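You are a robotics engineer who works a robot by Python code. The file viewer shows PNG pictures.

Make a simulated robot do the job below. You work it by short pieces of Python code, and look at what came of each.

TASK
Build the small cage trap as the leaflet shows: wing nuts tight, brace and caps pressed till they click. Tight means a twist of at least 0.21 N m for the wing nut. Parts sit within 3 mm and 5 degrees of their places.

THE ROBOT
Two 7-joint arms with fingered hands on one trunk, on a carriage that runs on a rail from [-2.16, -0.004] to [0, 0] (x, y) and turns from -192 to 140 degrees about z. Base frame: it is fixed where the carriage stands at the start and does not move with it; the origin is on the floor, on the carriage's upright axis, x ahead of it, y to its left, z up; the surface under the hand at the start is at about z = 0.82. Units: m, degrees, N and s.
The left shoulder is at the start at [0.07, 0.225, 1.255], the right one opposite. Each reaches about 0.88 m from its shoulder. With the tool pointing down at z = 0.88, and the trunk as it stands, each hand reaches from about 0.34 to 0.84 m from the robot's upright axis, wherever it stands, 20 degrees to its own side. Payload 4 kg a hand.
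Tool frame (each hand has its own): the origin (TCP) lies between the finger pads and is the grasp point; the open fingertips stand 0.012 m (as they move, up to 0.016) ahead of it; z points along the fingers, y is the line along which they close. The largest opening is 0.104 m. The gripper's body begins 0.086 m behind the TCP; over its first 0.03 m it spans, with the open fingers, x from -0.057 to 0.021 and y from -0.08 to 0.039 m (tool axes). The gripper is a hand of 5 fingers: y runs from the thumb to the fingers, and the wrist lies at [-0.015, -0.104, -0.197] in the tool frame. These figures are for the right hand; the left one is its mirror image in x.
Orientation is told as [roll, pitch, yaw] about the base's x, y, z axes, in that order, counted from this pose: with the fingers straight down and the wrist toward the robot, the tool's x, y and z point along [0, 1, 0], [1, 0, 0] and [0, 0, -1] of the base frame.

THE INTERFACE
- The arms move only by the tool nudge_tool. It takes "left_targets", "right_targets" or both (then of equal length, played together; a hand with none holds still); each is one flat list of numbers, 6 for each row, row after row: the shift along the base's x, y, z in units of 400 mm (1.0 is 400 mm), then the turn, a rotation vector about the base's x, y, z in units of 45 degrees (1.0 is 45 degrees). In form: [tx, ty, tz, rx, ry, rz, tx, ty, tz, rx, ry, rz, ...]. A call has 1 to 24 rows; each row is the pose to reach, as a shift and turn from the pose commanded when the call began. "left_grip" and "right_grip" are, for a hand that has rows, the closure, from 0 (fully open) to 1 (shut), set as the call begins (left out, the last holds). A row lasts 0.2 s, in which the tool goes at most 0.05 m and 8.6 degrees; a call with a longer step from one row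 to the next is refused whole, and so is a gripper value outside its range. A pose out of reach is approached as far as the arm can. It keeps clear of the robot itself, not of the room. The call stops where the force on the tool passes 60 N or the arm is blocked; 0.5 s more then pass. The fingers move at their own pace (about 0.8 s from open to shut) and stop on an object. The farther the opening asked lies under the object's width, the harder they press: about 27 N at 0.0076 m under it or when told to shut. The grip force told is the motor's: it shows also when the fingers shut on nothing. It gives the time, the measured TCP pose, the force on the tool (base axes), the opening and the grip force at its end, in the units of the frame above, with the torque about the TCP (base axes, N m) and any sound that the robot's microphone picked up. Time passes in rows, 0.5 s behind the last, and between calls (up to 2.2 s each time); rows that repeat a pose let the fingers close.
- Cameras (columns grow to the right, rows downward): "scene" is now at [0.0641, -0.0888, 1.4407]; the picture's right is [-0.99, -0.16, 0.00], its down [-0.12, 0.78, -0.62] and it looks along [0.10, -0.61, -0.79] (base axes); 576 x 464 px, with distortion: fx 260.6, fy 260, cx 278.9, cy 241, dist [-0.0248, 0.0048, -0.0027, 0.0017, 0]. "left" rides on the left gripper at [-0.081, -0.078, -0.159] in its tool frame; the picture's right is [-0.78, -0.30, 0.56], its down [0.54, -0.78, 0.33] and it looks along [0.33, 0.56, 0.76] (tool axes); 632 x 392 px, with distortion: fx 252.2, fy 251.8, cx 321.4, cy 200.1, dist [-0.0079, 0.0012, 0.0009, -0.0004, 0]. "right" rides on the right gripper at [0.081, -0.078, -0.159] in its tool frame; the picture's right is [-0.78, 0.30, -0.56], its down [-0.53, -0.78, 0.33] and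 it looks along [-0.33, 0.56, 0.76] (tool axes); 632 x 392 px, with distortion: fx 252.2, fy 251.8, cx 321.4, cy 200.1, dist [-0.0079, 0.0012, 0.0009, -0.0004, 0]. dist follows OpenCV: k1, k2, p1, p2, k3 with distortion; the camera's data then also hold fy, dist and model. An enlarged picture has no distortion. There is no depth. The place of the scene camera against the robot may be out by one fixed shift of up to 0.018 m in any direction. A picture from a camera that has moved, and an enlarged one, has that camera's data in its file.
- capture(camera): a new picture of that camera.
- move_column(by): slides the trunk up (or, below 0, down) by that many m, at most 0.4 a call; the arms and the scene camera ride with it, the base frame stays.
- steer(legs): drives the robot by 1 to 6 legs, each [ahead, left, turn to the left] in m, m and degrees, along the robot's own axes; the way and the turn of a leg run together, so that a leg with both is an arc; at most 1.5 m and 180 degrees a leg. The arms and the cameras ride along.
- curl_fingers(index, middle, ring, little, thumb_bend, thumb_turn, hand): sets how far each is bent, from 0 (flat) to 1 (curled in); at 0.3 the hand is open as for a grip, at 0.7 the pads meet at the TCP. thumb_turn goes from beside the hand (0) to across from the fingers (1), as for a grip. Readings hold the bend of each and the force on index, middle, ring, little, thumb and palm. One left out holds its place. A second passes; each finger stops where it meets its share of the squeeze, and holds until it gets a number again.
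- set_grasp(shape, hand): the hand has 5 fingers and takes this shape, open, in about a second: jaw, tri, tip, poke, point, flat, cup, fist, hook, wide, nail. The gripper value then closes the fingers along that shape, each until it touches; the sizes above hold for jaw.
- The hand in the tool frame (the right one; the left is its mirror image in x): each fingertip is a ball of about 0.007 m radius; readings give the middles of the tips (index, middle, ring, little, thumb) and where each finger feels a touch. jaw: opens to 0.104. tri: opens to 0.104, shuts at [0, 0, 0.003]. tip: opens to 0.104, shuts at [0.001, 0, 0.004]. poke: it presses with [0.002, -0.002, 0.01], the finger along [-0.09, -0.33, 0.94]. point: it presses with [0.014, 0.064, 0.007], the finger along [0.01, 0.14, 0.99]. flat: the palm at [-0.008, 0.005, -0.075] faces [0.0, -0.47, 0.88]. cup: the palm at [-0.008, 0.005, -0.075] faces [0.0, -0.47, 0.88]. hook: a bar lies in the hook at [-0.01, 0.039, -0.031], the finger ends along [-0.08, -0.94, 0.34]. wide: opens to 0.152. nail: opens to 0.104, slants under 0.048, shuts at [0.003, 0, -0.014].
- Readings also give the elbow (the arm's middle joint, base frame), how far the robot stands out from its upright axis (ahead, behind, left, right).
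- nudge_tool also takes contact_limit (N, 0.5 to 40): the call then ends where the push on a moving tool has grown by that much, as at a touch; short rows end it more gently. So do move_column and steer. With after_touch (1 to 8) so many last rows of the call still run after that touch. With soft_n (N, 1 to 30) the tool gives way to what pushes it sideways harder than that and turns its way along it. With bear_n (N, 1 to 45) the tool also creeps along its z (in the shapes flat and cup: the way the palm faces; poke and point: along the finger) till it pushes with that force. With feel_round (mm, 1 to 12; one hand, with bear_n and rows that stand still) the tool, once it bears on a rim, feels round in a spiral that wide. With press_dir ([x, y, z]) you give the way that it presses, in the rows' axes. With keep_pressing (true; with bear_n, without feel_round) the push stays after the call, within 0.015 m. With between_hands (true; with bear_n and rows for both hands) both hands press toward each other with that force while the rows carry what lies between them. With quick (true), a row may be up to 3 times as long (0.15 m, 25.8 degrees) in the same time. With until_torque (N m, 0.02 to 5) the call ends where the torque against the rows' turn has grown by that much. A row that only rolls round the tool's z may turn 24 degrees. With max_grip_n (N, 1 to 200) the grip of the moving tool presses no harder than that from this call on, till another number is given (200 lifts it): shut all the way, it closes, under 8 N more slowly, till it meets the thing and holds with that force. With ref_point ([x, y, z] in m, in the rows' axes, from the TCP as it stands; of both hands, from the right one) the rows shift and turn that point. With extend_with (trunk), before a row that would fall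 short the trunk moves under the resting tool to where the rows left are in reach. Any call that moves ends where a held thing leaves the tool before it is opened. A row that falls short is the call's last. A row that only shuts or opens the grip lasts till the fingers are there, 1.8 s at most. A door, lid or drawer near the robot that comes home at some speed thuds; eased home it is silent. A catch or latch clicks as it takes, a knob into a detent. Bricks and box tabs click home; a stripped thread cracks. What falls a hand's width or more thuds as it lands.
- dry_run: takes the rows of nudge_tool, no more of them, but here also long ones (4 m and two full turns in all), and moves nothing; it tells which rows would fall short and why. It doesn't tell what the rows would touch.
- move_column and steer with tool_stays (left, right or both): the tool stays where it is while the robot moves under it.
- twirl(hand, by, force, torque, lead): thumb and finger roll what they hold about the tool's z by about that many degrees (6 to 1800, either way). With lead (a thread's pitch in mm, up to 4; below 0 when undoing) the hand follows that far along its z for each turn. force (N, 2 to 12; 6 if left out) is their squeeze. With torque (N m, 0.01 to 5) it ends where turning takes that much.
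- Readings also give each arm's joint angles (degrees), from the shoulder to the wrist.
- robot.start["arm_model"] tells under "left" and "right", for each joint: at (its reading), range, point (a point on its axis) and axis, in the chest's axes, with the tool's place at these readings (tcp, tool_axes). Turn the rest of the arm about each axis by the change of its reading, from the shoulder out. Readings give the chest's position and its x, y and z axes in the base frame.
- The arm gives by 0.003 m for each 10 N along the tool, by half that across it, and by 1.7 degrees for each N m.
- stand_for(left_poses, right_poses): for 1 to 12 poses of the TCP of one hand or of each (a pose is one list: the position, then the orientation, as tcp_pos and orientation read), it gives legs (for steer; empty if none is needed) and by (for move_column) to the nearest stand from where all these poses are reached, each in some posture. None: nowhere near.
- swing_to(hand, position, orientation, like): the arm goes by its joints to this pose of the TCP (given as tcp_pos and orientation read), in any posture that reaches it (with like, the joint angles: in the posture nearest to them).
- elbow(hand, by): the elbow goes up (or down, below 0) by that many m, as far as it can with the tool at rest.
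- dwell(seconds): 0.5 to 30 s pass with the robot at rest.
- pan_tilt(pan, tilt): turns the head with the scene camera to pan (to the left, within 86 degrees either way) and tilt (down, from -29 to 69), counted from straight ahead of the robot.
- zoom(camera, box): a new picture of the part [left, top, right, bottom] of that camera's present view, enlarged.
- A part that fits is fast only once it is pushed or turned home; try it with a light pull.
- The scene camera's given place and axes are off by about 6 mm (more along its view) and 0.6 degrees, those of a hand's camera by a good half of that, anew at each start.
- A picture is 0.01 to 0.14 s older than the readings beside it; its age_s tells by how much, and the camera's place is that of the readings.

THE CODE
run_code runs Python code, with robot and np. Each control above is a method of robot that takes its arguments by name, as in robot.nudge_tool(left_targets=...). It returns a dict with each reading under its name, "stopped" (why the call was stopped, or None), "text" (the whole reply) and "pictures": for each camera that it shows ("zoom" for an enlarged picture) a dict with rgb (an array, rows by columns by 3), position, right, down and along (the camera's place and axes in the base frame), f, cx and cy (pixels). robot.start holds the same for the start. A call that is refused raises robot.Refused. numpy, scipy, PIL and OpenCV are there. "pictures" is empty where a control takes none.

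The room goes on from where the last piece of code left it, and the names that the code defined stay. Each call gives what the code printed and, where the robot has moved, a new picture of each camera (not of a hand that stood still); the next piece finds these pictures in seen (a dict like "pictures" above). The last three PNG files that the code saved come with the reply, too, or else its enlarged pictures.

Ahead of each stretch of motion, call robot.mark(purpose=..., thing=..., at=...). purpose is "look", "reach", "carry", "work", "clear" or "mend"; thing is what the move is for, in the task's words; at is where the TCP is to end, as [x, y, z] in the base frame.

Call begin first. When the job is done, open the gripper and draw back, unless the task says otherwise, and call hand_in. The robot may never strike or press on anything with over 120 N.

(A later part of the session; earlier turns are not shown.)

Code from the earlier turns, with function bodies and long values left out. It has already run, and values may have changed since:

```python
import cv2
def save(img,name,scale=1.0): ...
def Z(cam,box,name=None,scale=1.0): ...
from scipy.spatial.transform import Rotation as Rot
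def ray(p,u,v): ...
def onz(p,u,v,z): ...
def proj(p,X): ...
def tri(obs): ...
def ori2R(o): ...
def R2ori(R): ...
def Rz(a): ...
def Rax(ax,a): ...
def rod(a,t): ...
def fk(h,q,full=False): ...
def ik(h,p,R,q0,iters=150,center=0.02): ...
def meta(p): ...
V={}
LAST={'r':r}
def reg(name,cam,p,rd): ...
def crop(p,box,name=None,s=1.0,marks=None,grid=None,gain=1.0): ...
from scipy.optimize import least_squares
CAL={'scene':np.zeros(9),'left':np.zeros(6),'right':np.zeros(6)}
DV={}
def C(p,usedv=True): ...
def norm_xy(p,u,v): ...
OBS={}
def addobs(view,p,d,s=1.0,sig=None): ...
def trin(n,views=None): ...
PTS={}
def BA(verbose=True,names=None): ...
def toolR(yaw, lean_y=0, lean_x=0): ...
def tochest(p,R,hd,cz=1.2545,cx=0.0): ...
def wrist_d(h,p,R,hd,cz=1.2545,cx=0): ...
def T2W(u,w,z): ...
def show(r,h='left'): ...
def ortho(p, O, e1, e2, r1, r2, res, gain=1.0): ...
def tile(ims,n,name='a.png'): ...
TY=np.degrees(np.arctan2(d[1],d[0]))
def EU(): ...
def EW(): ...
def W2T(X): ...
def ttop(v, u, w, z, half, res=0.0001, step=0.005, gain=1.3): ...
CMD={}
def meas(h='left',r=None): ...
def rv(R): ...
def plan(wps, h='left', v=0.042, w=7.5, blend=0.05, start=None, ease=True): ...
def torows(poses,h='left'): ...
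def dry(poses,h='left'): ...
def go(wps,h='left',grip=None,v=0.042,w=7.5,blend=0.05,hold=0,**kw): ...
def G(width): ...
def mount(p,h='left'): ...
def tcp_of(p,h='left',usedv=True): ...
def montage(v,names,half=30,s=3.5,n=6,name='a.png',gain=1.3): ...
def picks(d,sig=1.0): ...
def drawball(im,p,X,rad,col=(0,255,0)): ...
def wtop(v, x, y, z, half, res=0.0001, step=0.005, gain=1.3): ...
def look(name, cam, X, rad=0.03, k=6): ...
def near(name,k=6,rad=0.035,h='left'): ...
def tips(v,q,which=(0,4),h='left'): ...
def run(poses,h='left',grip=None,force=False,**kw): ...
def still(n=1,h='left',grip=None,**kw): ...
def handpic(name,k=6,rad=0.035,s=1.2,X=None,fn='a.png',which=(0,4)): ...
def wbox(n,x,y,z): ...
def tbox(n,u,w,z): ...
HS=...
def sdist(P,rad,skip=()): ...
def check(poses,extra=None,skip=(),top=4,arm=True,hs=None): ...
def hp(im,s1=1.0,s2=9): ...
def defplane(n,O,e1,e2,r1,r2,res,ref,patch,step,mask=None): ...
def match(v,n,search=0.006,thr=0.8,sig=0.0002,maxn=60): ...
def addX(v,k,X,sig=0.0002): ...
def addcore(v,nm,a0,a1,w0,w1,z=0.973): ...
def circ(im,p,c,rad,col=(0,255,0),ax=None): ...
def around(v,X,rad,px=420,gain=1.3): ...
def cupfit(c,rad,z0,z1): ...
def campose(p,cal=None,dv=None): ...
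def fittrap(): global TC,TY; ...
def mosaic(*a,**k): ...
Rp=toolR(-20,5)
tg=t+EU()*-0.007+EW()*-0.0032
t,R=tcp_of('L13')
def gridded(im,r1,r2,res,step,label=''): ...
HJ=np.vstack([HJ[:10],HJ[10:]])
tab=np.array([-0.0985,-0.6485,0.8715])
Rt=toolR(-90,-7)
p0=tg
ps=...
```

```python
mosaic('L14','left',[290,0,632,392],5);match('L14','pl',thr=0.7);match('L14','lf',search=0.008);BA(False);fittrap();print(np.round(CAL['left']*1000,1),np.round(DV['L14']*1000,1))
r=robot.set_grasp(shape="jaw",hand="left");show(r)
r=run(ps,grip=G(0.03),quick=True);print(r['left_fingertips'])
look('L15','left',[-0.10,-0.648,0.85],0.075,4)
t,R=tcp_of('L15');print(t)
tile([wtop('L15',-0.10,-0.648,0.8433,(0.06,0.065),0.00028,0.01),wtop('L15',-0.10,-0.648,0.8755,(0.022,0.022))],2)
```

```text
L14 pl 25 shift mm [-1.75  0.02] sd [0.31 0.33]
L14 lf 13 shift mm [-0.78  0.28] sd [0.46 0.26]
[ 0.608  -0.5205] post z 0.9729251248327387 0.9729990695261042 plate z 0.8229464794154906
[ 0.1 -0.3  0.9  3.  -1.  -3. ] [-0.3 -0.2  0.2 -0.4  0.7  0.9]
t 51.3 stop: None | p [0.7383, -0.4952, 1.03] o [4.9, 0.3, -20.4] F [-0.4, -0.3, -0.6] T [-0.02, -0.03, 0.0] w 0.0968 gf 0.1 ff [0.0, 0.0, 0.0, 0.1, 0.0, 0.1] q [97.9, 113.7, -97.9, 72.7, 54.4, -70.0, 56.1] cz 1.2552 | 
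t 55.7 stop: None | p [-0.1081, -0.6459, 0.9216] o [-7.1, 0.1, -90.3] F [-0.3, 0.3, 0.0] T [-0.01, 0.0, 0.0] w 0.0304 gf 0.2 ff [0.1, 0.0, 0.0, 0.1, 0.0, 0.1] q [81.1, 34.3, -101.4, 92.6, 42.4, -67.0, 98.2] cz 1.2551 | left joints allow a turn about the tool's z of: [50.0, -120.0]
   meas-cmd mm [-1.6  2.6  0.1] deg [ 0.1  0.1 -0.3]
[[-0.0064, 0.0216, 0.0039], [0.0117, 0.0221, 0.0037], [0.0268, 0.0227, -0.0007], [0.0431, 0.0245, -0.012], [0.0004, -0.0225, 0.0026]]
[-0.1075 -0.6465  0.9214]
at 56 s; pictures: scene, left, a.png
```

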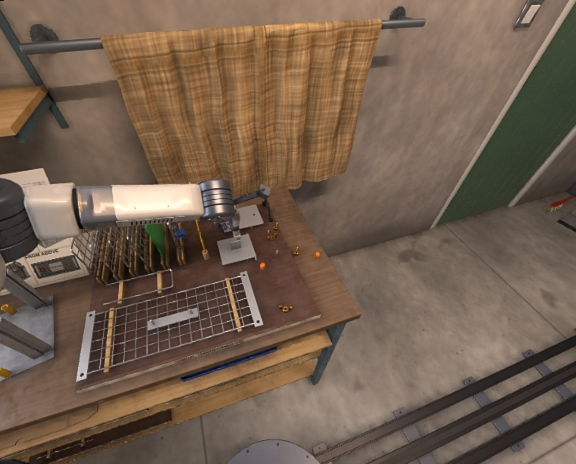

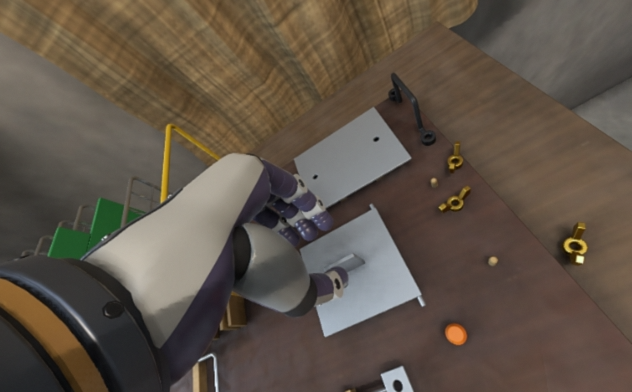

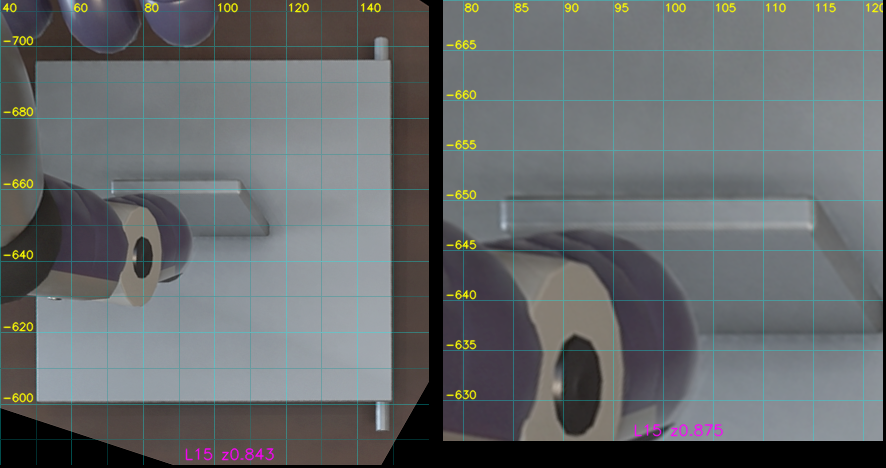

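```python
mosaic('L15m','left',[290,40,632,392],5)
CMD['left']=(t,Rt);tabg=np.array([-0.1012,-0.6487,0.8712])
r=go([(tabg+[0,0,0.022],Rt,0.025),(tabg,Rt,0.015)],blend=0.01)
r=still(1,grip=1.0,max_grip_n=15);print(r['left_fingertips'])
look('L16','left',[-0.11,-0.648,0.85],0.07,4)
t,R=tcp_of('L16');print(t)
tile([wtop('L16',-0.10,-0.648,0.8433,(0.06,0.065),0.00028,0.01)],1)
```

```text
t 56.9 stop: None | p [-0.102, -0.6507, 0.8715] o [-7.1, 0.1, -90.4] F [-0.1, 0.1, -0.5] T [0.01, 0.04, 0.0] w 0.0304 gf 0.0 ff [0.0, 0.0, 0.0, 0.0, 0.0, 0.0] q [77.1, 33.1, -103.8, 88.3, 38.5, -62.3, 100.3] cz 1.2539 | left joints allow a turn about the tool's z of: [50.0, -110.0]
   meas-cmd mm [-0.8 -2.   0.3] deg [ 0.1  0.1 -0.4]
t 58.7 stop: None | p [-0.1018, -0.6507, 0.8719] o [-7.0, 0.1, -90.3] F [0.1, 0.0, 0.3] T [0.0, 0.04, -0.02] w 0.0003 gf 15.0 ff [11.8, 3.5, 0.0, 0.1, 15.2, 0.0] q [77.1, 33.1, -103.8, 88.4, 38.5, -62.4, 100.4] cz 1.2539 | left joints allow a turn about the tool's z of: [50.0, -110.0]
   meas-cmd mm [-0.6 -2.   0.7] deg [ 0.1 -0.  -0.3]
[[-0.0055, 0.0022, 0.0048], [0.0114, 0.0042, 0.0041], [0.0265, -0.0009, 0.0015], [0.0422, 0.0021, -0.0121], [0.0006, -0.0091, 0.0027]]
[-0.101  -0.6498  0.8724]
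at 59 s; pictures: scene, left, a.png
```

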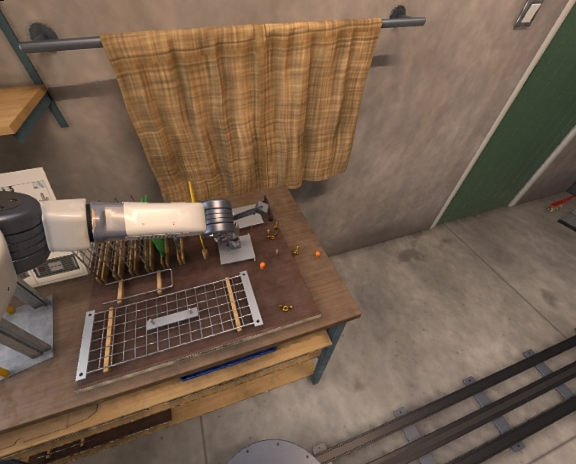

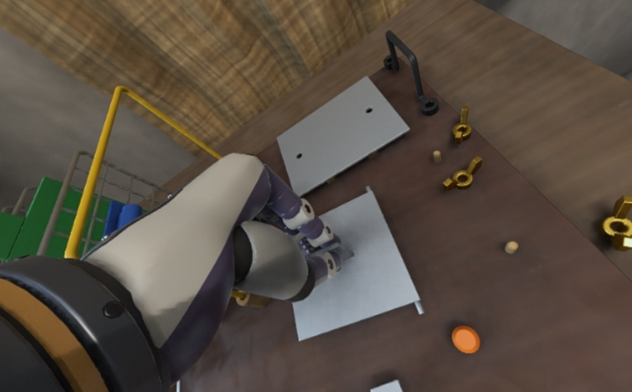

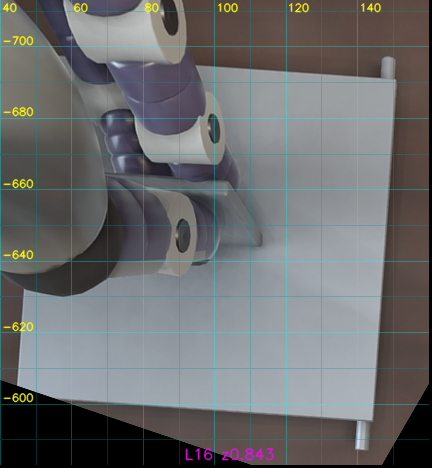

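```python
CMD['left']=(np.mean([t,meas()[0]],0),Rt);p0=CMD['left'][0]
Rp=toolR(-73.9,-7);tp=T2W(0.0215-0.0035,-0.004,0.866)
trS=np.array([[x,y,0.03,0.006] for x in(-0.046,0.05) for y in(-0.055,0.047)])
ps=plan([(p0+[-0.012,0.012,0.06],None,0.025),([-0.09,-0.58,1.04],Rt),([0.25,-0.57,1.075],toolR(-80,-7)),(tp+[-0.012,0,0.20],Rp),(tp+[0,0,0.03],Rp,0.04)],v=0.06,blend=0.06)
check(ps,extra=trS,skip=('tray','table'),hs=HJ)
robot.mark(purpose="carry",thing="treadle",at=tp.tolist())
r=run(ps,quick=True)
mosaic('L17','left',[200,0,632,392],4);match('L17','pl',thr=0.7);match('L17','lf',search=0.008);BA(False);fittrap();print(np.round(CAL['left']*1000,1),np.round(DV['L17']*1000,1))
t,R=tcp_of('L17');print(W2T(t))
save(ttop('L17',0.02,0,t[2]-0.029,(0.075,0.075),0.00016,0.01),'a.png')
```

```text
clear mm: [(10.9, 'postMF', 'part', 21), (14.7, 'brace', 'part', 5), (15.4, 'postMN', 'tbase', 21), (28.1, 'roof', 'part', 1)] | rows 22 ik err 0.0000 q_end [ 105.  119. -123.   75.  101.  -33.  -10.]
t 63.8 stop: None | p [0.6274, -0.5203, 0.8967] o [-6.9, -0.1, -74.0] F [0.6, 0.9, -1.2] T [0.02, -0.01, 0.0] w 0.0003 gf 14.9 ff [10.4, 5.1, 0.0, 0.0, 15.3, 0.0] q [114.6, 122.4, -123.6, 74.8, 93.3, -38.8, -9.2] cz 1.2575 | left joints allow a turn about the tool's z of: [60.0, -150.0]
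   meas-cmd mm [1.  0.4 0.7] deg [-0.07 -0.12 -0.1 ]
L17 pl 60 shift mm [-0.11  0.1 ] sd [0.25 0.19]
L17 lf 60 shift mm [0.05 0.71] sd [0.41 0.79]
[ 0.6079 -0.5206] post z 0.9735124622638274 0.973547408525038 plate z 0.8235261468059007
[-0.3 -0.5  0.2  3.2 -1.2 -2.9] [ 0.2  0.5  0.8 -1.  -1.2 -0.2]
[ 0.0194 -0.0032  0.8968]
at 64 s; pictures: scene, left, a.png
```

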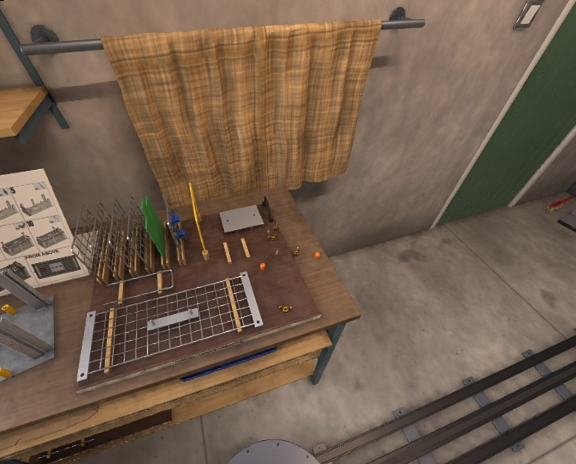

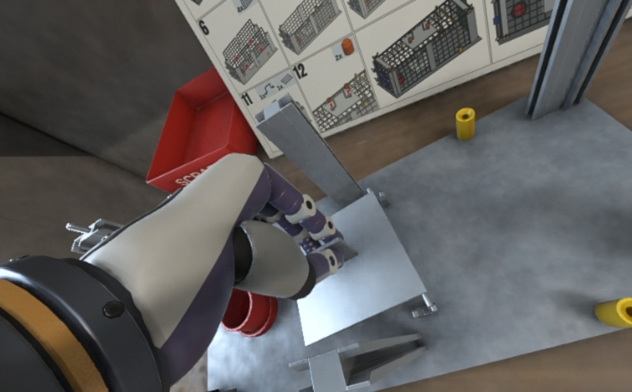

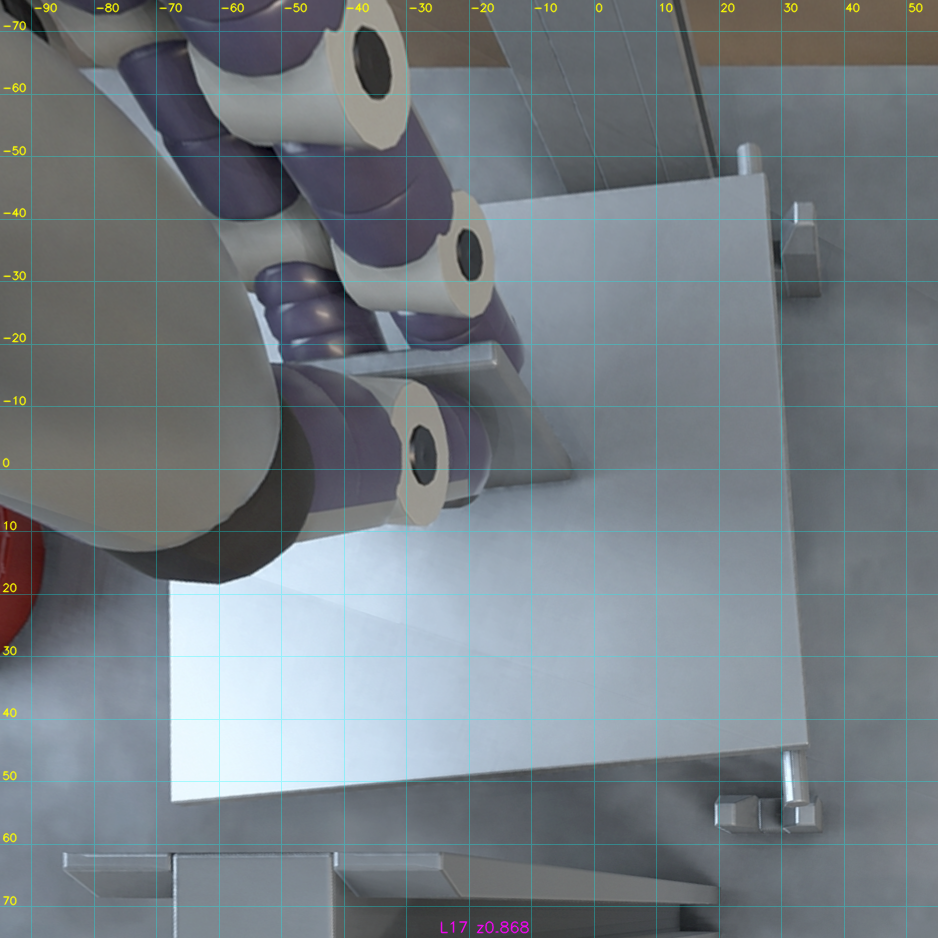

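```python
LO={}
_ttop0=ttop
def ttop(v,u,w,z,half,res=0.0001,step=0.005,gain=1.3):
    hu,hw=(half,half) if np.isscalar(half) else half
    LO['f']=lambda x,y,u=u,w=w,z=z:T2W(u+hu-x*res,w-hw+y*res,z)
    return _ttop0(v,u,w,z,half,res,step,gain)
def pnp(v,pts,lines=(),T0=None,f=None,prior=(0.02,0.3),p=None,verbose=True):
    # pts: (model point, pixel); lines: (model A, model B, pixel on that edge); f maps a pixel to a world point on its ray
    p=p or C(v);o=p['position'];f=f or LO['f']
    def d(px):x=f(*px)-o;return x/np.linalg.norm(x)
    D=[d(px) for _,px in pts];DL=[d(l[2]) for l in lines];t0,R0_=T0
    def res(x):
        R=Rot.from_rotvec(x[3:]).as_matrix()@R0_;t=t0+x[:3];out=[]
        for (m,_),dd in zip(pts,D):out+=list(np.cross(t+R@np.array(m)-o,dd))
        for (a,b,_),dd in zip(lines,DL):
            n=np.cross(R@(np.array(b)-np.array(a)),dd);out.append((t+R@np.array(a)-o)@n/np.linalg.norm(n))
        return np.r_[np.array(out)/0.0003,x[:3]/prior[0],x[3:]/prior[1]]
    s=least_squares(res,np.zeros(6));x=s.x;sd=np.sqrt(np.diag(np.linalg.inv(s.jac.T@s.jac)))
    if verbose:print('res mm',np.round(s.fun[:-6]*0.3,1),'sd mm/deg',np.round(np.r_[sd[:3]*1000,np.degrees(sd[3:])],1))
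    return t0+x[:3],Rot.from_rotvec(x[3:]).as_matrix()@R0_
def inT(P):print('in trap frame',W2T(P[0]),'rotvec deg',np.round(np.degrees(rv(Rz(TY).T@P[1])),2))
_=ttop('L17',0.02,0,t[2]-0.029,(0.075,0.075),0.00016,0.01)
A,B=0.0497,0.0475
P=pnp('L17',[((-A,-B,0),(765,174)),((-A,B,0),(807,744)),((A,B,0),(172,801)),((-0.0463,0.0555,-0.0043),(796,802)),((-0.016,0,0.0322),(495,353)),((-0.016,0.002,0),(573,479))],[((A,B,0),(A,-B,0),(170,584)),((-A,-B,0),(A,-B,0),(490,204))],(T2W(0.0215,0,0.868),Rz(TY)))
inT(P);print(LAST['r']['left_fingertips'])
```

```text
res mm [ 0.3  0.1  0.   0.3 -0.   0.  -0.2  0.1 -0.1 -0.1  0.5 -0.   0.1 -0.3  0.2 -0.4 -0.3 -0.  -0.1 -0. ] sd mm/deg [0.2 0.2 0.5 0.3 0.4 0.2]
in trap frame [0.0184 0.0026 0.87  ] rotvec deg [7.53 3.01 4.84]
[[-0.0079, 0.0039, 0.0053], [0.0109, 0.0036, 0.0039], [0.0265, -0.0009, 0.0015], [0.0422, 0.0021, -0.0121], [-0.0021, -0.0087, 0.0028]]
at 64 s; pictures: none, as the robot has not moved
```

```python
def rel(P,T):return T[1].T@(P[0]-T[0]),T[1].T@P[1]          # part in tool
def tool_for(Pg,H):R=Pg[1]@H[1].T;return Pg[0]-R@H[0],R      # tool pose that puts the part at Pg
def Rv(d):return Rot.from_rotvec(np.radians(d)).as_matrix()
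H=rel(P,tcp_of('L17'));print(H[0])
for roll,pitch in((0,0),(0,3),(1.5,3),(1.5,5)):
    Rg=Rz(TY)@Rv([roll,pitch,0]);ax=T2W(-0.025,0,0.833);Pg=(ax-Rg@np.array([-0.0463,0,-0.0043]),Rg);Tg=tool_for(Pg,H)
    print(roll,pitch,W2T(Tg[0]),R2ori(Tg[1]),end=' ');check([Tg],hs=HJ,skip=('table',),top=2)
tile([ttop('L17',-0.025,0.052,z,0.013) for z in(0.845,0.835,0.831)],3)
```

```text
[ 0.0027 -0.0059  0.0267]
0 0 [ 0.0205 -0.0023  0.8647] [ -4.2069  -7.6499 -79.0028] clear mm: [(-2.0, 'postMN', 'fl1', 0), (25.5, 'postMF', 'ipip', 0)] | rows 1 ik err 0.0000 q_end [ 122.  128. -129.   74.   97.  -31.  -25.]
0 3 [ 0.0221 -0.0023  0.8623] [ -7.2338  -7.6857 -78.5988] clear mm: [(5.0, 'postMN', 'fl1', 0), (26.2, 'postMF', 'ipip', 0)] | rows 1 ik err 0.0000 q_end [ 126.  128. -129.   71.  101.  -35.  -29.]
1.5 3 [ 0.0221 -0.0031  0.8622] [ -7.2472  -6.1865 -78.6364] clear mm: [(5.6, 'postMN', 'fl1', 0), (24.4, 'postMF', 'ipip', 0)] | rows 1 ik err 0.0000 q_end [ 125.  127. -130.   70.  100.  -36.  -28.]
1.5 5 [ 0.0231 -0.003   0.8605] [ -9.2586  -6.1998 -78.3933] clear mm: [(10.4, 'postMN', 'fl1', 0), (25.1, 'postMF', 'ipip', 0)] | rows 1 ik err 0.0000 q_end [ 127.  127. -130.   68.  103.  -38.  -31.]
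at 64 s; pictures: a.png
```

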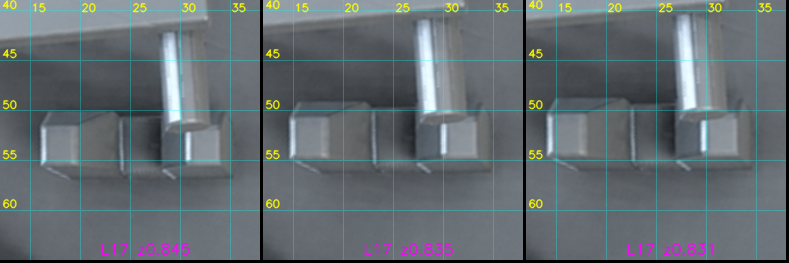

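```python
Rg=Rz(TY)@Rv([0.5,3,0]);ax=T2W(-0.025,0,0.8325);Pg=(ax-Rg@np.array([-0.0463,0,-0.0043]),Rg);Tg=tool_for(Pg,H)
CMD['left']=tcp_of('L17')
r=go([(Tg[0]+[0,0,0.021],Tg[1],0.012)],w=4)
look('L18','left',T2W(0.0,0,0.85),0.075,4);t,R=tcp_of('L18');Pn=(t+R@H[0],R@H[1]);inT(Pn)
def drawpoly(q,P,pts,col=(0,255,0),closed=True):
    uv=proj(q,P[0]+np.array(pts)@P[1].T);cv2.polylines(q['rgb'],[np.round(uv*16).astype(np.int32)],closed,col,1,cv2.LINE_AA,4)
q=around('L18',T2W(0.0,0,0.85),0.07,800);drawpoly(q,Pn,[(-A,-B,0),(-A,B,0),(A,B,0),(A,-B,0)]);drawpoly(q,Pn,[(-0.0463,-0.0555,-0.0043),(-0.0463,0.0555,-0.0043)])
TF=lambda:(T2W(0,0,0),Rz(TY))
for s in(1,-1):drawpoly(q,TF(),[(-0.034,s*0.0515,0.845),(-0.016,s*0.0515,0.845),(-0.016,s*0.0555,0.845),(-0.034,s*0.0555,0.845)],(255,255,0))
save(q['rgb'],'a.png')
```

```text
t 65.0 stop: None | p [0.6285, -0.5194, 0.8808] o [-7.3, -7.1, -78.6] F [0.1, -0.6, -0.7] T [-0.02, 0.0, 0.05] w 0.0003 gf 14.5 ff [11.3, 5.6, 0.1, 0.1, 16.9, 0.1] q [122.5, 127.3, -126.3, 73.0, 99.0, -36.0, -25.3] cz 1.2575 | left joints allow a turn about the tool's z of: [60.0, -10.0]
   meas-cmd mm [-1.5 -0.9 -2. ] deg [0.07 0.08 0.  ]
in trap frame [ 0.0189 -0.0025  0.8534] rotvec deg [ 0.67  3.1  -0.03]
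at 65 s; pictures: scene, left, a.png
```

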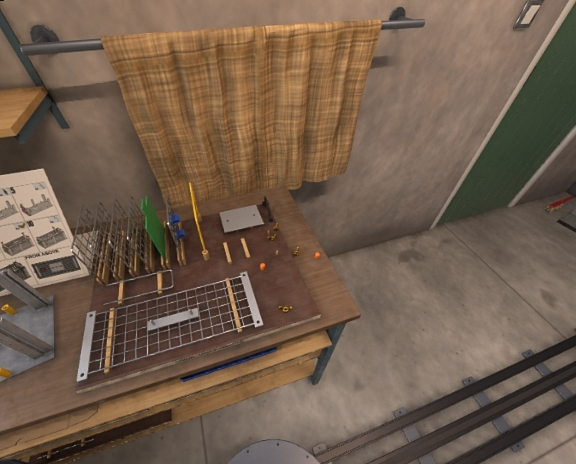

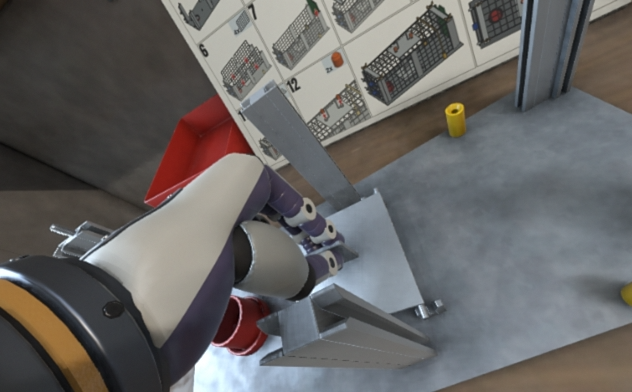

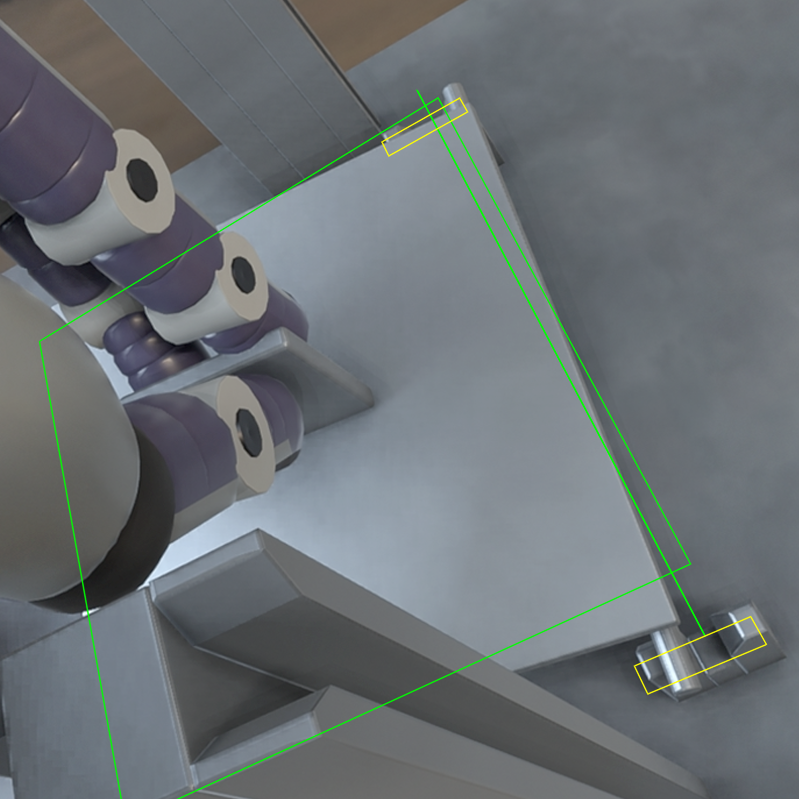

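```python
print(LAST['r']['left_fingertips'])
match('L18','pl',thr=0.7);BA(False);fittrap();print(np.round(DV['L18']*1000,1))
q=around('L18',T2W(0.0,0,0.85),0.07,800)
def fq(q):return lambda x,y:sum(ray(q,x,y))
q0=dict(q)
P=pnp('L18',[((-A,-B,0),(464,103)),((-A,B,0),(677,624)),((-0.0463,0.0555,-0.0043),(683,687)),((-0.0463,-0.0555,-0.0043),(451,88)),((-0.016,0,0.0322),(285,335)),((-0.016,0.002,0),(374,405))],[((-A,B,0),(A,B,0),(512,669)),((-A,-B,0),(A,-B,0),(230,226))],Pn,f=fq(q))
inT(P);H2=rel(P,tcp_of('L18'));print(H[0],H2[0],np.degrees(rv(H2[1]@H[1].T)))
for s in(1,-1):print(W2T(P[0]+P[1]@np.array([-0.0463,s*0.0535,-0.0043])))
drawpoly(q,P,[(-A,-B,0),(-A,B,0),(A,B,0),(A,-B,0)]);drawpoly(q,P,[(-0.0463,-0.0555,-0.0043),(-0.0463,0.0555,-0.0043)]);save(q['rgb'],'a.png')
```

```text
[[-0.0078, 0.0024, 0.0038], [0.0101, 0.0035, 0.0037], [0.0265, -0.0009, 0.0015], [0.0422, 0.0021, -0.0121], [-0.0024, -0.0097, 0.0026]]
L18 pl 4 shift mm [ 0.83 -1.76] sd [0.14 0.1 ]
[ 0.6077 -0.5207] post z 0.9756699693604195 0.9757371145987551 plate z 0.8257338293950062
[ 0.4  0.7 -0.2  0.5 -0.3  0.3]
res mm [-0.1 -0.6  0.4  0.8  0.   0.1 -0.3  0.1 -0.1 -0.1  0.5 -0.4  0.1  0.3 -0.1 -0.7 -0.4 -0.   0.1 -0.5] sd mm/deg [0.2 0.3 0.7 0.4 0.5 0.2]
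in trap frame [ 0.019  -0.002   0.8533] rotvec deg [-0.47  4.41 -6.26]
[ 0.0027 -0.0059  0.0267] [ 0.002  -0.0056  0.0267] [-0.565  -2.1078  6.1201]
[-0.0214  0.0562  0.8519]
[-0.0331 -0.0501  0.8532]
at 65 s; pictures: a.png
```

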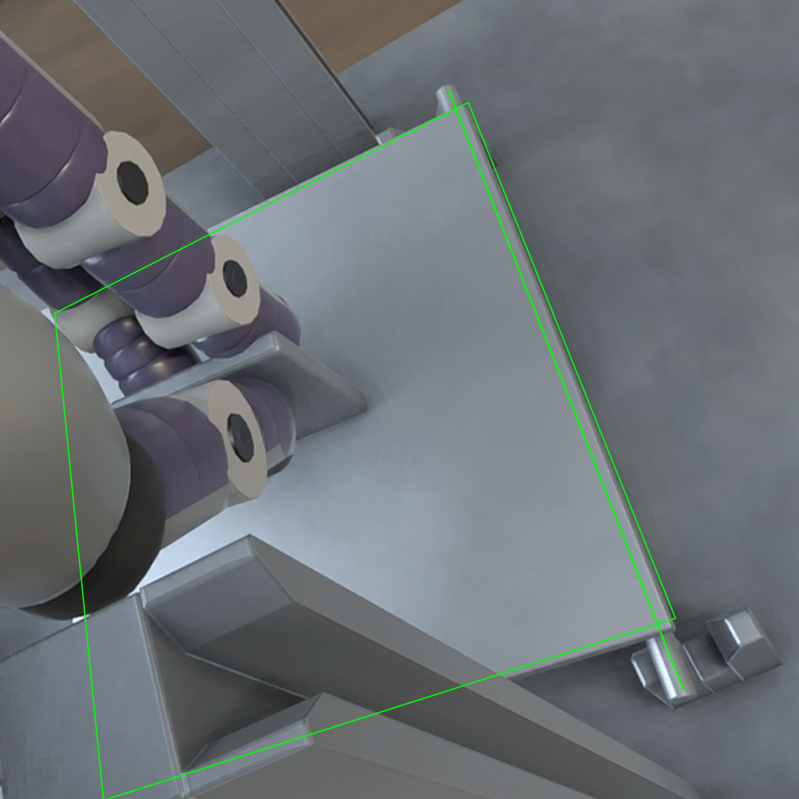

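```python
import inspect
def BA(verbose=True,names=None,iters=6):
    names=[n for n in (names or OBS) if len(OBS[n])>=2]
    views=sorted({v for n in names for v in OBS[n]});vi={v:i for i,v in enumerate(views)}
    X=np.array([PTS[n] if n in PTS else trin(n)[0] for n in names]);zf=np.array([n.startswith('pl_') for n in names]);X[zf,2]=0.823
    o=np.array([(i,vi[v],*OBS[n][v]) for i,n in enumerate(names) for v in OBS[n]])
    pi=o[:,0].astype(int);vj=o[:,1].astype(int)
    off={'scene':0,'left':9,'right':15};nv=len(views);NC=21+6*nv
    sig=np.r_[[.004,.004,.007],[.0105]*3,[.009]*3,[.0025,.0025,.004],[.006]*3,[.0025,.0025,.004],[.006]*3,np.tile([.0007]*3+[.0012]*3,nv)]
    c=np.r_[CAL['scene'],CAL['left'],CAL['right'],np.concatenate([DV.get(v,np.zeros(6)) for v in views])]
    def poses(c):
        T=[];RR=[]
        for j,v in enumerate(views):
            cam=V[v]['cam'];t,R=campose(V[v],c[off[cam]:off[cam]+(9 if cam=='scene' else 6)],c[21+6*j:27+6*j]);T.append(t);RR.append(R)
        return np.array(T),np.array(RR)
    def res(T,RR,X):
        Y=np.einsum('nij,ni->nj',RR[vj],X[pi]-T[vj]);return (Y[:,:2]/Y[:,2:]-o[:,2:4])/o[:,4:5]
    for it in range(iters):
        T,RR=poses(c);r0=res(T,RR,X);e=np.linalg.norm(r0,axis=1);w=1/np.sqrt(1+(e/(2.0 if it>1 else 10))**2)
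        Jc=np.zeros((len(o),2,NC));Jx=np.zeros((len(o),2,3))
        for k in range(21):
            cc=c.copy();cc[k]+=1e-6;Jc[:,:,k]=(res(*poses(cc),X)-r0)/1e-6
        for k in range(6):
            cc=c.copy();cc[21+k::6]+=1e-6;Jc[np.arange(len(o)),:,21+6*vj+k]=(res(*poses(cc),X)-r0)/1e-6
        for k in range(3):
            XX=X.copy();XX[:,k]+=1e-6;Jx[:,:,k]=(res(T,RR,XX)-r0)/1e-6
        Jc*=w[:,None,None];Jx*=w[:,None,None];rw=r0*w[:,None]
        Hc=Jc.reshape(-1,NC).T@Jc.reshape(-1,NC)+np.diag(1/sig**2);gc=Jc.reshape(-1,NC).T@rw.ravel()+c/sig**2
        Hx=np.zeros((len(X),3,3));np.add.at(Hx,pi,np.einsum('nai,naj->nij',Jx,Jx));Hx+=np.eye(3)*1e3
        gx=np.zeros((len(X),3));np.add.at(gx,pi,np.einsum('nai,na->ni',Jx,rw))
        Hx[zf,2,2]+=1/0.0004**2;gx[zf,2]+=(X[zf,2]-0.823)/0.0004**2
        Wm=np.zeros((len(X),NC,3));np.add.at(Wm,pi,np.einsum('nai,naj->nij',Jc,Jx))
        Hi=np.linalg.inv(Hx);WH=Wm@Hi
        S=Hc-WH.transpose(1,0,2).reshape(NC,-1)@Wm.transpose(1,0,2).reshape(NC,-1).T;g=gc-np.einsum('nij,nj->i',WH,gx)
        dc=-np.linalg.solve(S,g);dX=-np.einsum('nij,nj->ni',Hi,gx+np.einsum('nij,i->nj',Wm,dc))
        c+=dc;X+=dX
    CAL['scene']=c[:9];CAL['left']=c[9:15];CAL['right']=c[15:21]
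    for j,v in enumerate(views):DV[v]=c[21+6*j:27+6*j]
    for n,x in zip(names,X):PTS[n]=x
    sd=np.sqrt(np.diag(np.linalg.inv(S)));e=np.linalg.norm(res(*poses(c),X),axis=1)
    if verbose:
        for cam in off:
            k=off[cam];n=len(CAL[cam]);print(cam,np.round(CAL[cam]*1000,1),'sd',np.round(sd[k:k+n]*1000,1))
        print('nobs',len(e),'med',np.median(e).round(2),'>4:',(e>4).sum())
        print({v:np.round(DV[v]*1000,1).tolist() for v in views if v[0]=='L'})
    return e
BA(iters=10);fittrap()
# the same picks, carried over to the refitted camera
qq=dict(C('L18'));qq.update(f=q0['f'],cx=q0['cx'],cy=q0['cy'])
u0,w0=proj(dict(V['L18'],**{k:q0[k] for k in('position','right','down','along')}),T2W(0,0,0.85))[0]
P=pnp('L18',[((-A,-B,0),(464,103)),((-A,B,0),(677,624)),((-0.0463,0.0555,-0.0043),(683,687)),((-0.0463,-0.0555,-0.0043),(451,88)),((-0.016,0,0.0322),(285,335)),((-0.016,0.002,0),(374,405))],[((-A,B,0),(A,B,0),(512,669)),((-A,-B,0),(A,-B,0),(230,226))],Pn,f=fq(qq))
inT(P)
q=around('L18',T2W(-0.02,0,0.85),0.07,900)
for s in(1,-1):drawpoly(q,TF(),[(-0.034,s*0.0515,0.845),(-0.016,s*0.0515,0.845),(-0.016,s*0.0555,0.845),(-0.034,s*0.0555,0.845)],(255,255,0))
save(q['rgb'],'a.png')
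```

```text
scene [ 0.9  1.1  2.6 -0.4  4.3 -1.6 -8.1  7.3 -5.8] sd [1.9 3.1 3.8 1.  1.1 1.  2.2 2.3 4.4]
left [ 0.2 -0.1  0.5  3.3 -1.4 -2.5] sd [0.5 0.5 0.5 0.9 0.8 1. ]
right [ 0.7 -1.9 -0.1  2.6 -0.8  0.7] sd [1.4 1.5 1.2 3.2 3.4 2.4]
nobs 1176 med 0.3 >4: 5
{'L1': [0.0, -0.3, 0.1, 0.9, -0.5, -0.3], 'L14': [-0.5, -0.2, 0.2, -0.7, 0.9, 1.0], 'L17': [0.1, 0.2, 0.8, -1.1, -1.3, -0.3], 'L18': [0.7, 1.0, -0.2, 0.6, -0.4, 0.4], 'L2': [-0.2, -0.6, 0.1, -1.1, 0.1, 0.1], 'L3': [0.2, 0.2, 0.2, -0.5, 0.1, 0.0], 'L5': [-0.1, 0.1, -0.7, 0.1, 0.6, -0.2], 'L7': [-0.3, -0.6, -0.0, 0.0, 0.2, -0.2], 'L9': [-0.2, -0.1, -0.8, 0.6, 0.8, -0.3]}
[ 0.6076 -0.5207] post z 0.9730008049390511 0.97305681309989 plate z 0.8230077307077364
res mm [-0.1 -0.6  0.4  0.8  0.   0.1 -0.3  0.1 -0.1 -0.1  0.5 -0.4  0.1  0.3 -0.1 -0.7 -0.4 -0.   0.1 -0.5] sd mm/deg [0.2 0.3 0.7 0.4 0.5 0.2]
in trap frame [ 0.019  -0.0019  0.8507] rotvec deg [-0.46  4.39 -6.26]
at 65 s; pictures: a.png
```

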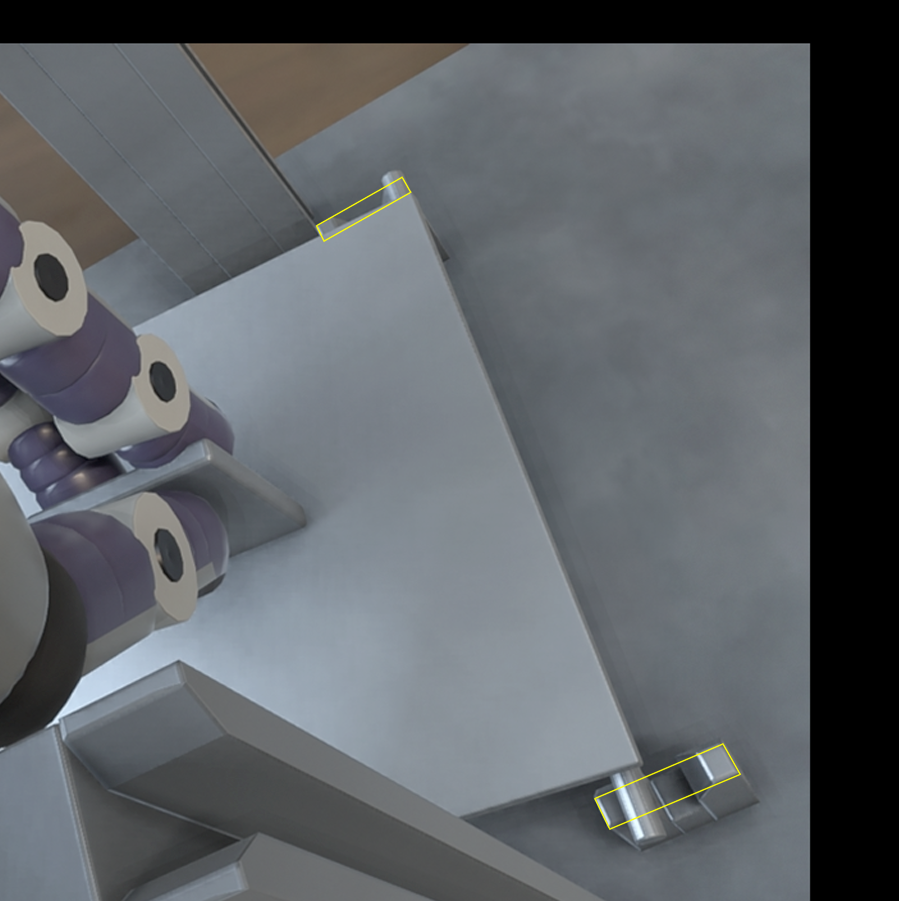

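```python
T18=tcp_of('L18');H=rel(P,T18);CMD['left']=T18
Rg=Rz(TY)@Rv([-0.3,4,-0.7]);ax=T2W(-0.025,0,0.832);Pg=(ax-Rg@np.array([-0.0463,0,-0.0043]),Rg);Tg=tool_for(Pg,H)
print(W2T(Tg[0]),R2ori(Tg[1]));check([Tg],hs=HJ,skip=('table',),top=2)
r=go([(Tg[0]+[0,0,0.0195],Tg[1],0.005),(Tg[0],Tg[1],0.005)],w=3,blend=0.002,contact_limit=4)
look('L19','left',T2W(-0.01,0,0.84),0.07,4);t,R=tcp_of('L19');Pn=(t+R@H[0],R@H[1]);inT(Pn)
q=around('L19',T2W(-0.01,0,0.84),0.07,900);drawpoly(q,Pn,[(-A,-B,0),(-A,B,0),(A,B,0),(A,-B,0)]);save(q['rgb'],'a.png')
```

```text
[ 0.0233 -0.0027  0.863 ] [ -6.9207  -6.6523 -73.1113]
clear mm: [(-0.7, 'postMN', 'fl1', 0), (26.1, 'postMF', 'ipip', 0)] | rows 1 ik err 0.0000 q_end [ 121.  127. -130.   74.   94.  -30.  -15.]
t 67.2 stop: stopped in row 8 (left hand): the force on the tool changed by as much as was asked; the commanded pose now lies on the row's line, as far along as the tool got | p [0.6286, -0.5202, 0.8696] o [-6.9, -6.6, -73.4] F [-2.5, -1.1, 0.6] T [0.03, 0.02, -0.01] w 0.0003 gf 15.0 ff [9.6, 6.4, 0.1, 0.0, 15.6, 0.0] q [120.2, 126.5, -129.2, 74.5, 94.1, -30.1, -14.9] cz 1.2577 | left joints allow a turn about the tool's z of: [60.0, 0.0] / stopped in row 8 (left hand): the force on the tool changed by as much as was asked; the commanded pose now lies on the row's line, as far along as the tool got
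in trap frame [ 0.0205 -0.0016  0.8394] rotvec deg [-0.34  3.98 -0.94]
at 67 s; pictures: scene, left, a.png
```

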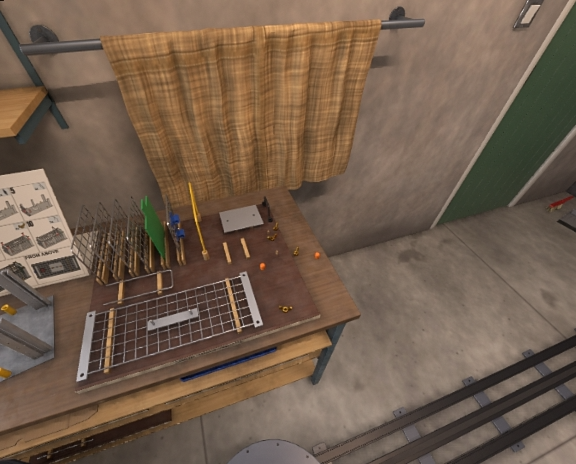

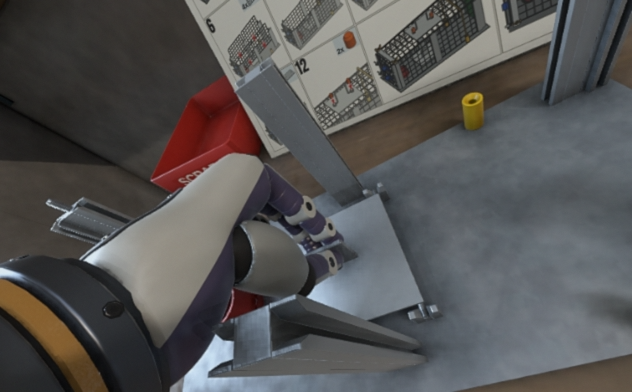

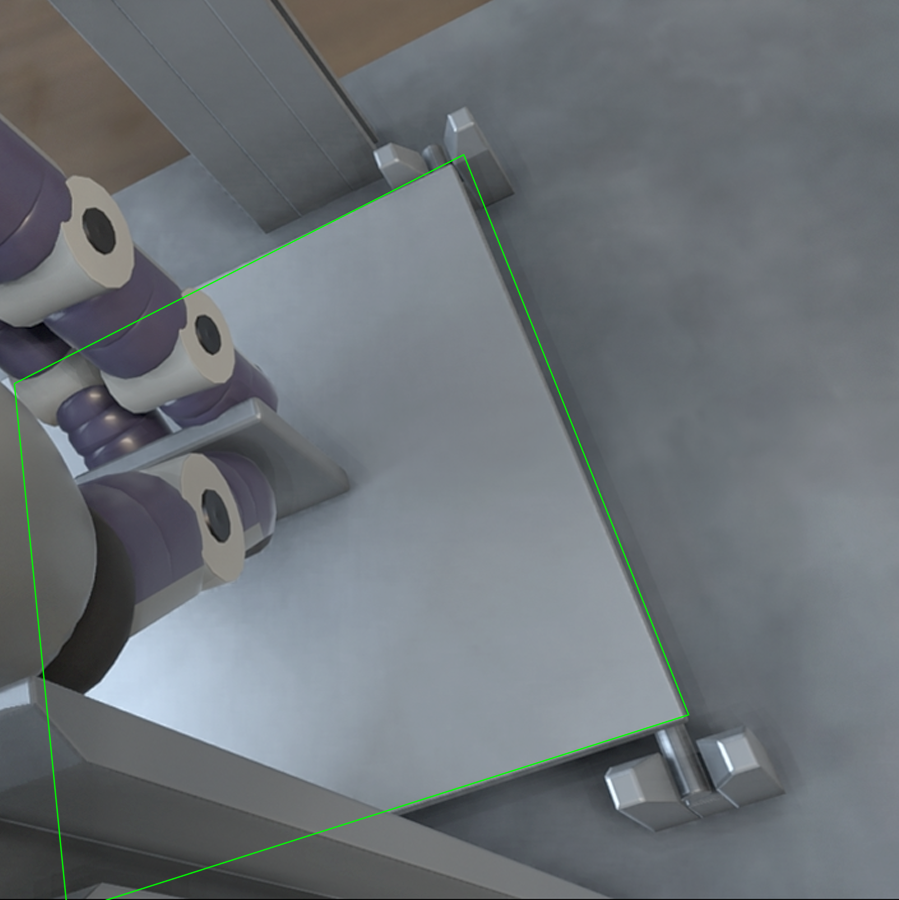

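```python
CMD['left']=(t,Tg[1]);p0=t
r=go([(p0+[0,0,-0.0035]+EW()*0.0007,None,0.004)],contact_limit=5)
p0=CMD['left'][0]
robot.mark(purpose="clear",thing="treadle",at=(p0+[0,0,0.17]).tolist())
ps=[CMD['left']]*2+plan([(p0+[0.001,0,0.03],None,0.02),(p0+[0.012,-0.005,0.17],toolR(-78))])
check(ps,hs=HJ,skip=('table',))
r=run(ps,grip=G(0.03))
mosaic('L20','left',[250,0,632,392],4);match('L20','pl',thr=0.7);match('L20','lf',search=0.008);BA(False);fittrap();print(np.round(DV['L20']*1000,1))
save(ttop('L20',0.02,0,0.8375,(0.075,0.075),0.00016,0.01),'a.png')
```

```text
t 67.9 stop: None | p [0.6286, -0.5206, 0.8692] o [-6.8, -6.8, -73.3] F [-2.1, 0.2, 3.7] T [0.02, -0.01, -0.01] w 0.0003 gf 15.0 ff [9.6, 6.4, 0.0, 0.0, 16.7, 0.0] q [120.6, 126.4, -129.5, 74.2, 94.2, -29.9, -15.1] cz 1.2579 | left joints allow a turn about the tool's z of: [60.0, 0.0]
   meas-cmd mm [-1.5 -1.5  3.4] deg [-0.11 -0.16 -0.17]
clear mm: [(-1.2, 'postMN', 'fl1', 0), (22.8, 'postMF', 'ipip', 5), (91.0, 'postRN', 'palm', 2), (99.4, 'postRF', 'lpip', 5)] | rows 9 ik err 0.0000 q_end [ 99. 121. -96.  81.  90. -54.  -7.]
t 71.5 stop: None | p [0.6441, -0.5252, 1.0338] o [0.0, -0.1, -77.9] F [0.7, 0.6, 0.1] T [0.01, 0.02, 0.02] w 0.0294 gf 0.0 ff [0.0, 0.1, 0.1, 0.0, 0.1, 0.0] q [100.4, 121.0, -96.8, 80.4, 88.7, -54.3, -7.3] cz 1.2572 | left joints allow a turn about the tool's z of: [70.0, -170.0]
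   meas-cmd mm [ 2.  -1.1 -2. ] deg [-0.1  -0.02  0.1 ]
L20 pl 60 shift mm [-0.13  0.4 ] sd [0.34 0.15]
L20 lf 60 shift mm [-0.47 -0.28] sd [0.76 0.35]
[ 0.6076 -0.5206] post z 0.9729787901006495 0.9730405055445991 plate z 0.8230052369660026
[ 0.3 -0.5 -0.4  0.4  0.6  0.3]
at 72 s; pictures: scene, left, a.png
```

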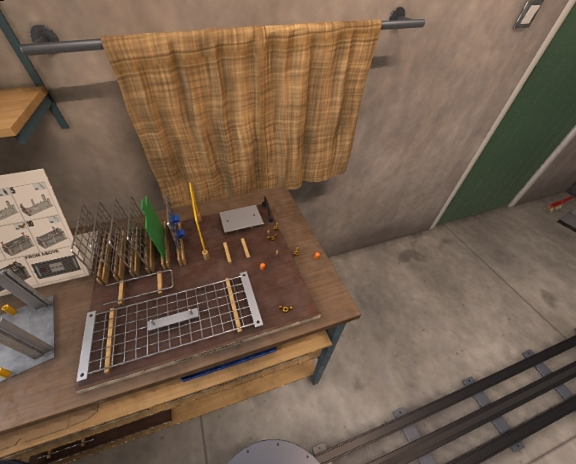

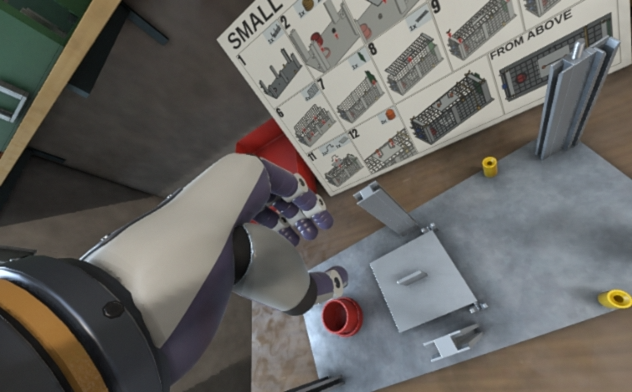

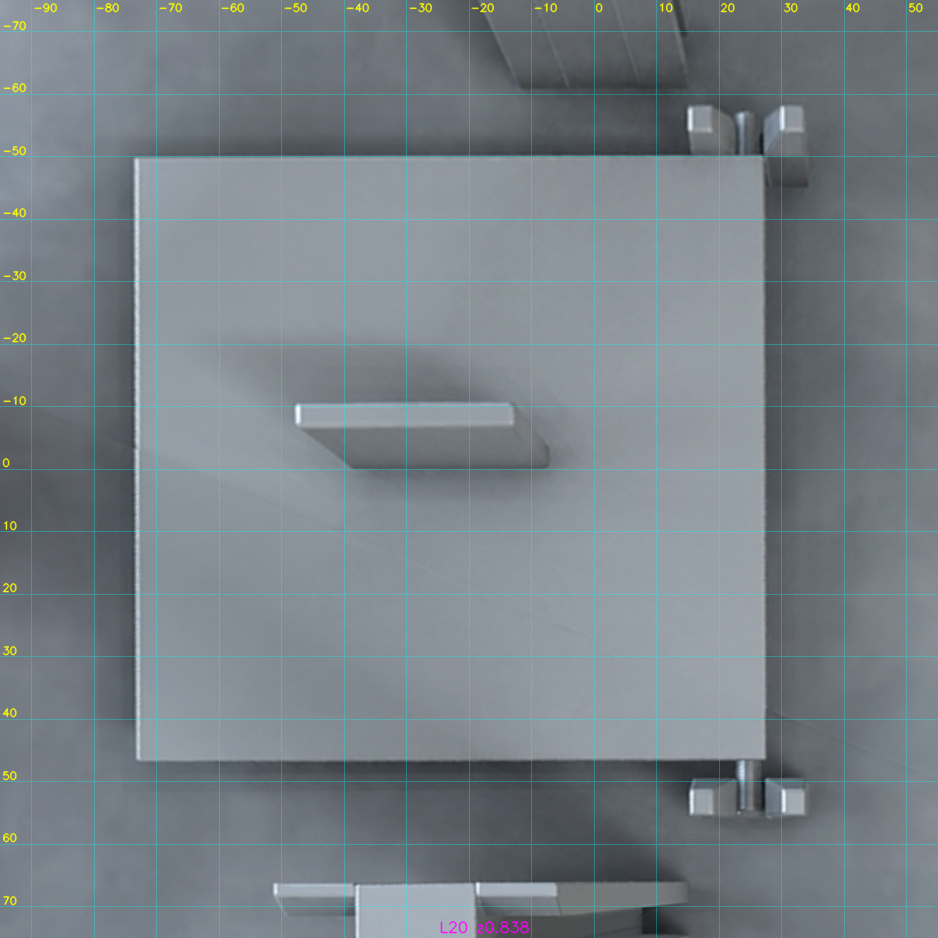

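```python
def wside(v,x,y,z,half,res=0.0002,step=0.01,gain=1.3):
    # plane x=const; -y to the right, -z downward
    hy,hz=half;p=C(v);r1=(-y-hy,-y+hy);r2=(-z-hz,-z+hz)
    LO['f']=lambda a,b:np.array([x,y+hy-a*res,z+hz-b*res])
    return gridded(ortho(p,[x,0,0],[0,-1,0],[0,0,-1],r1,r2,res,gain),r1,r2,res,step,p['name']+' x%.3f'%x)
tile([wside(v,0.062,-0.737,0.905,(0.085,0.085),0.00036) for v in('R1','L3','L5')],3,'a.png')
tile([wtop(v,0.062,-0.737,0.976,(0.025,0.085),0.00024,0.01) for v in('L2','S1','S2','S4','R1')],5,'b.png')
```

```text
at 72 s; pictures: a.png, b.png
```

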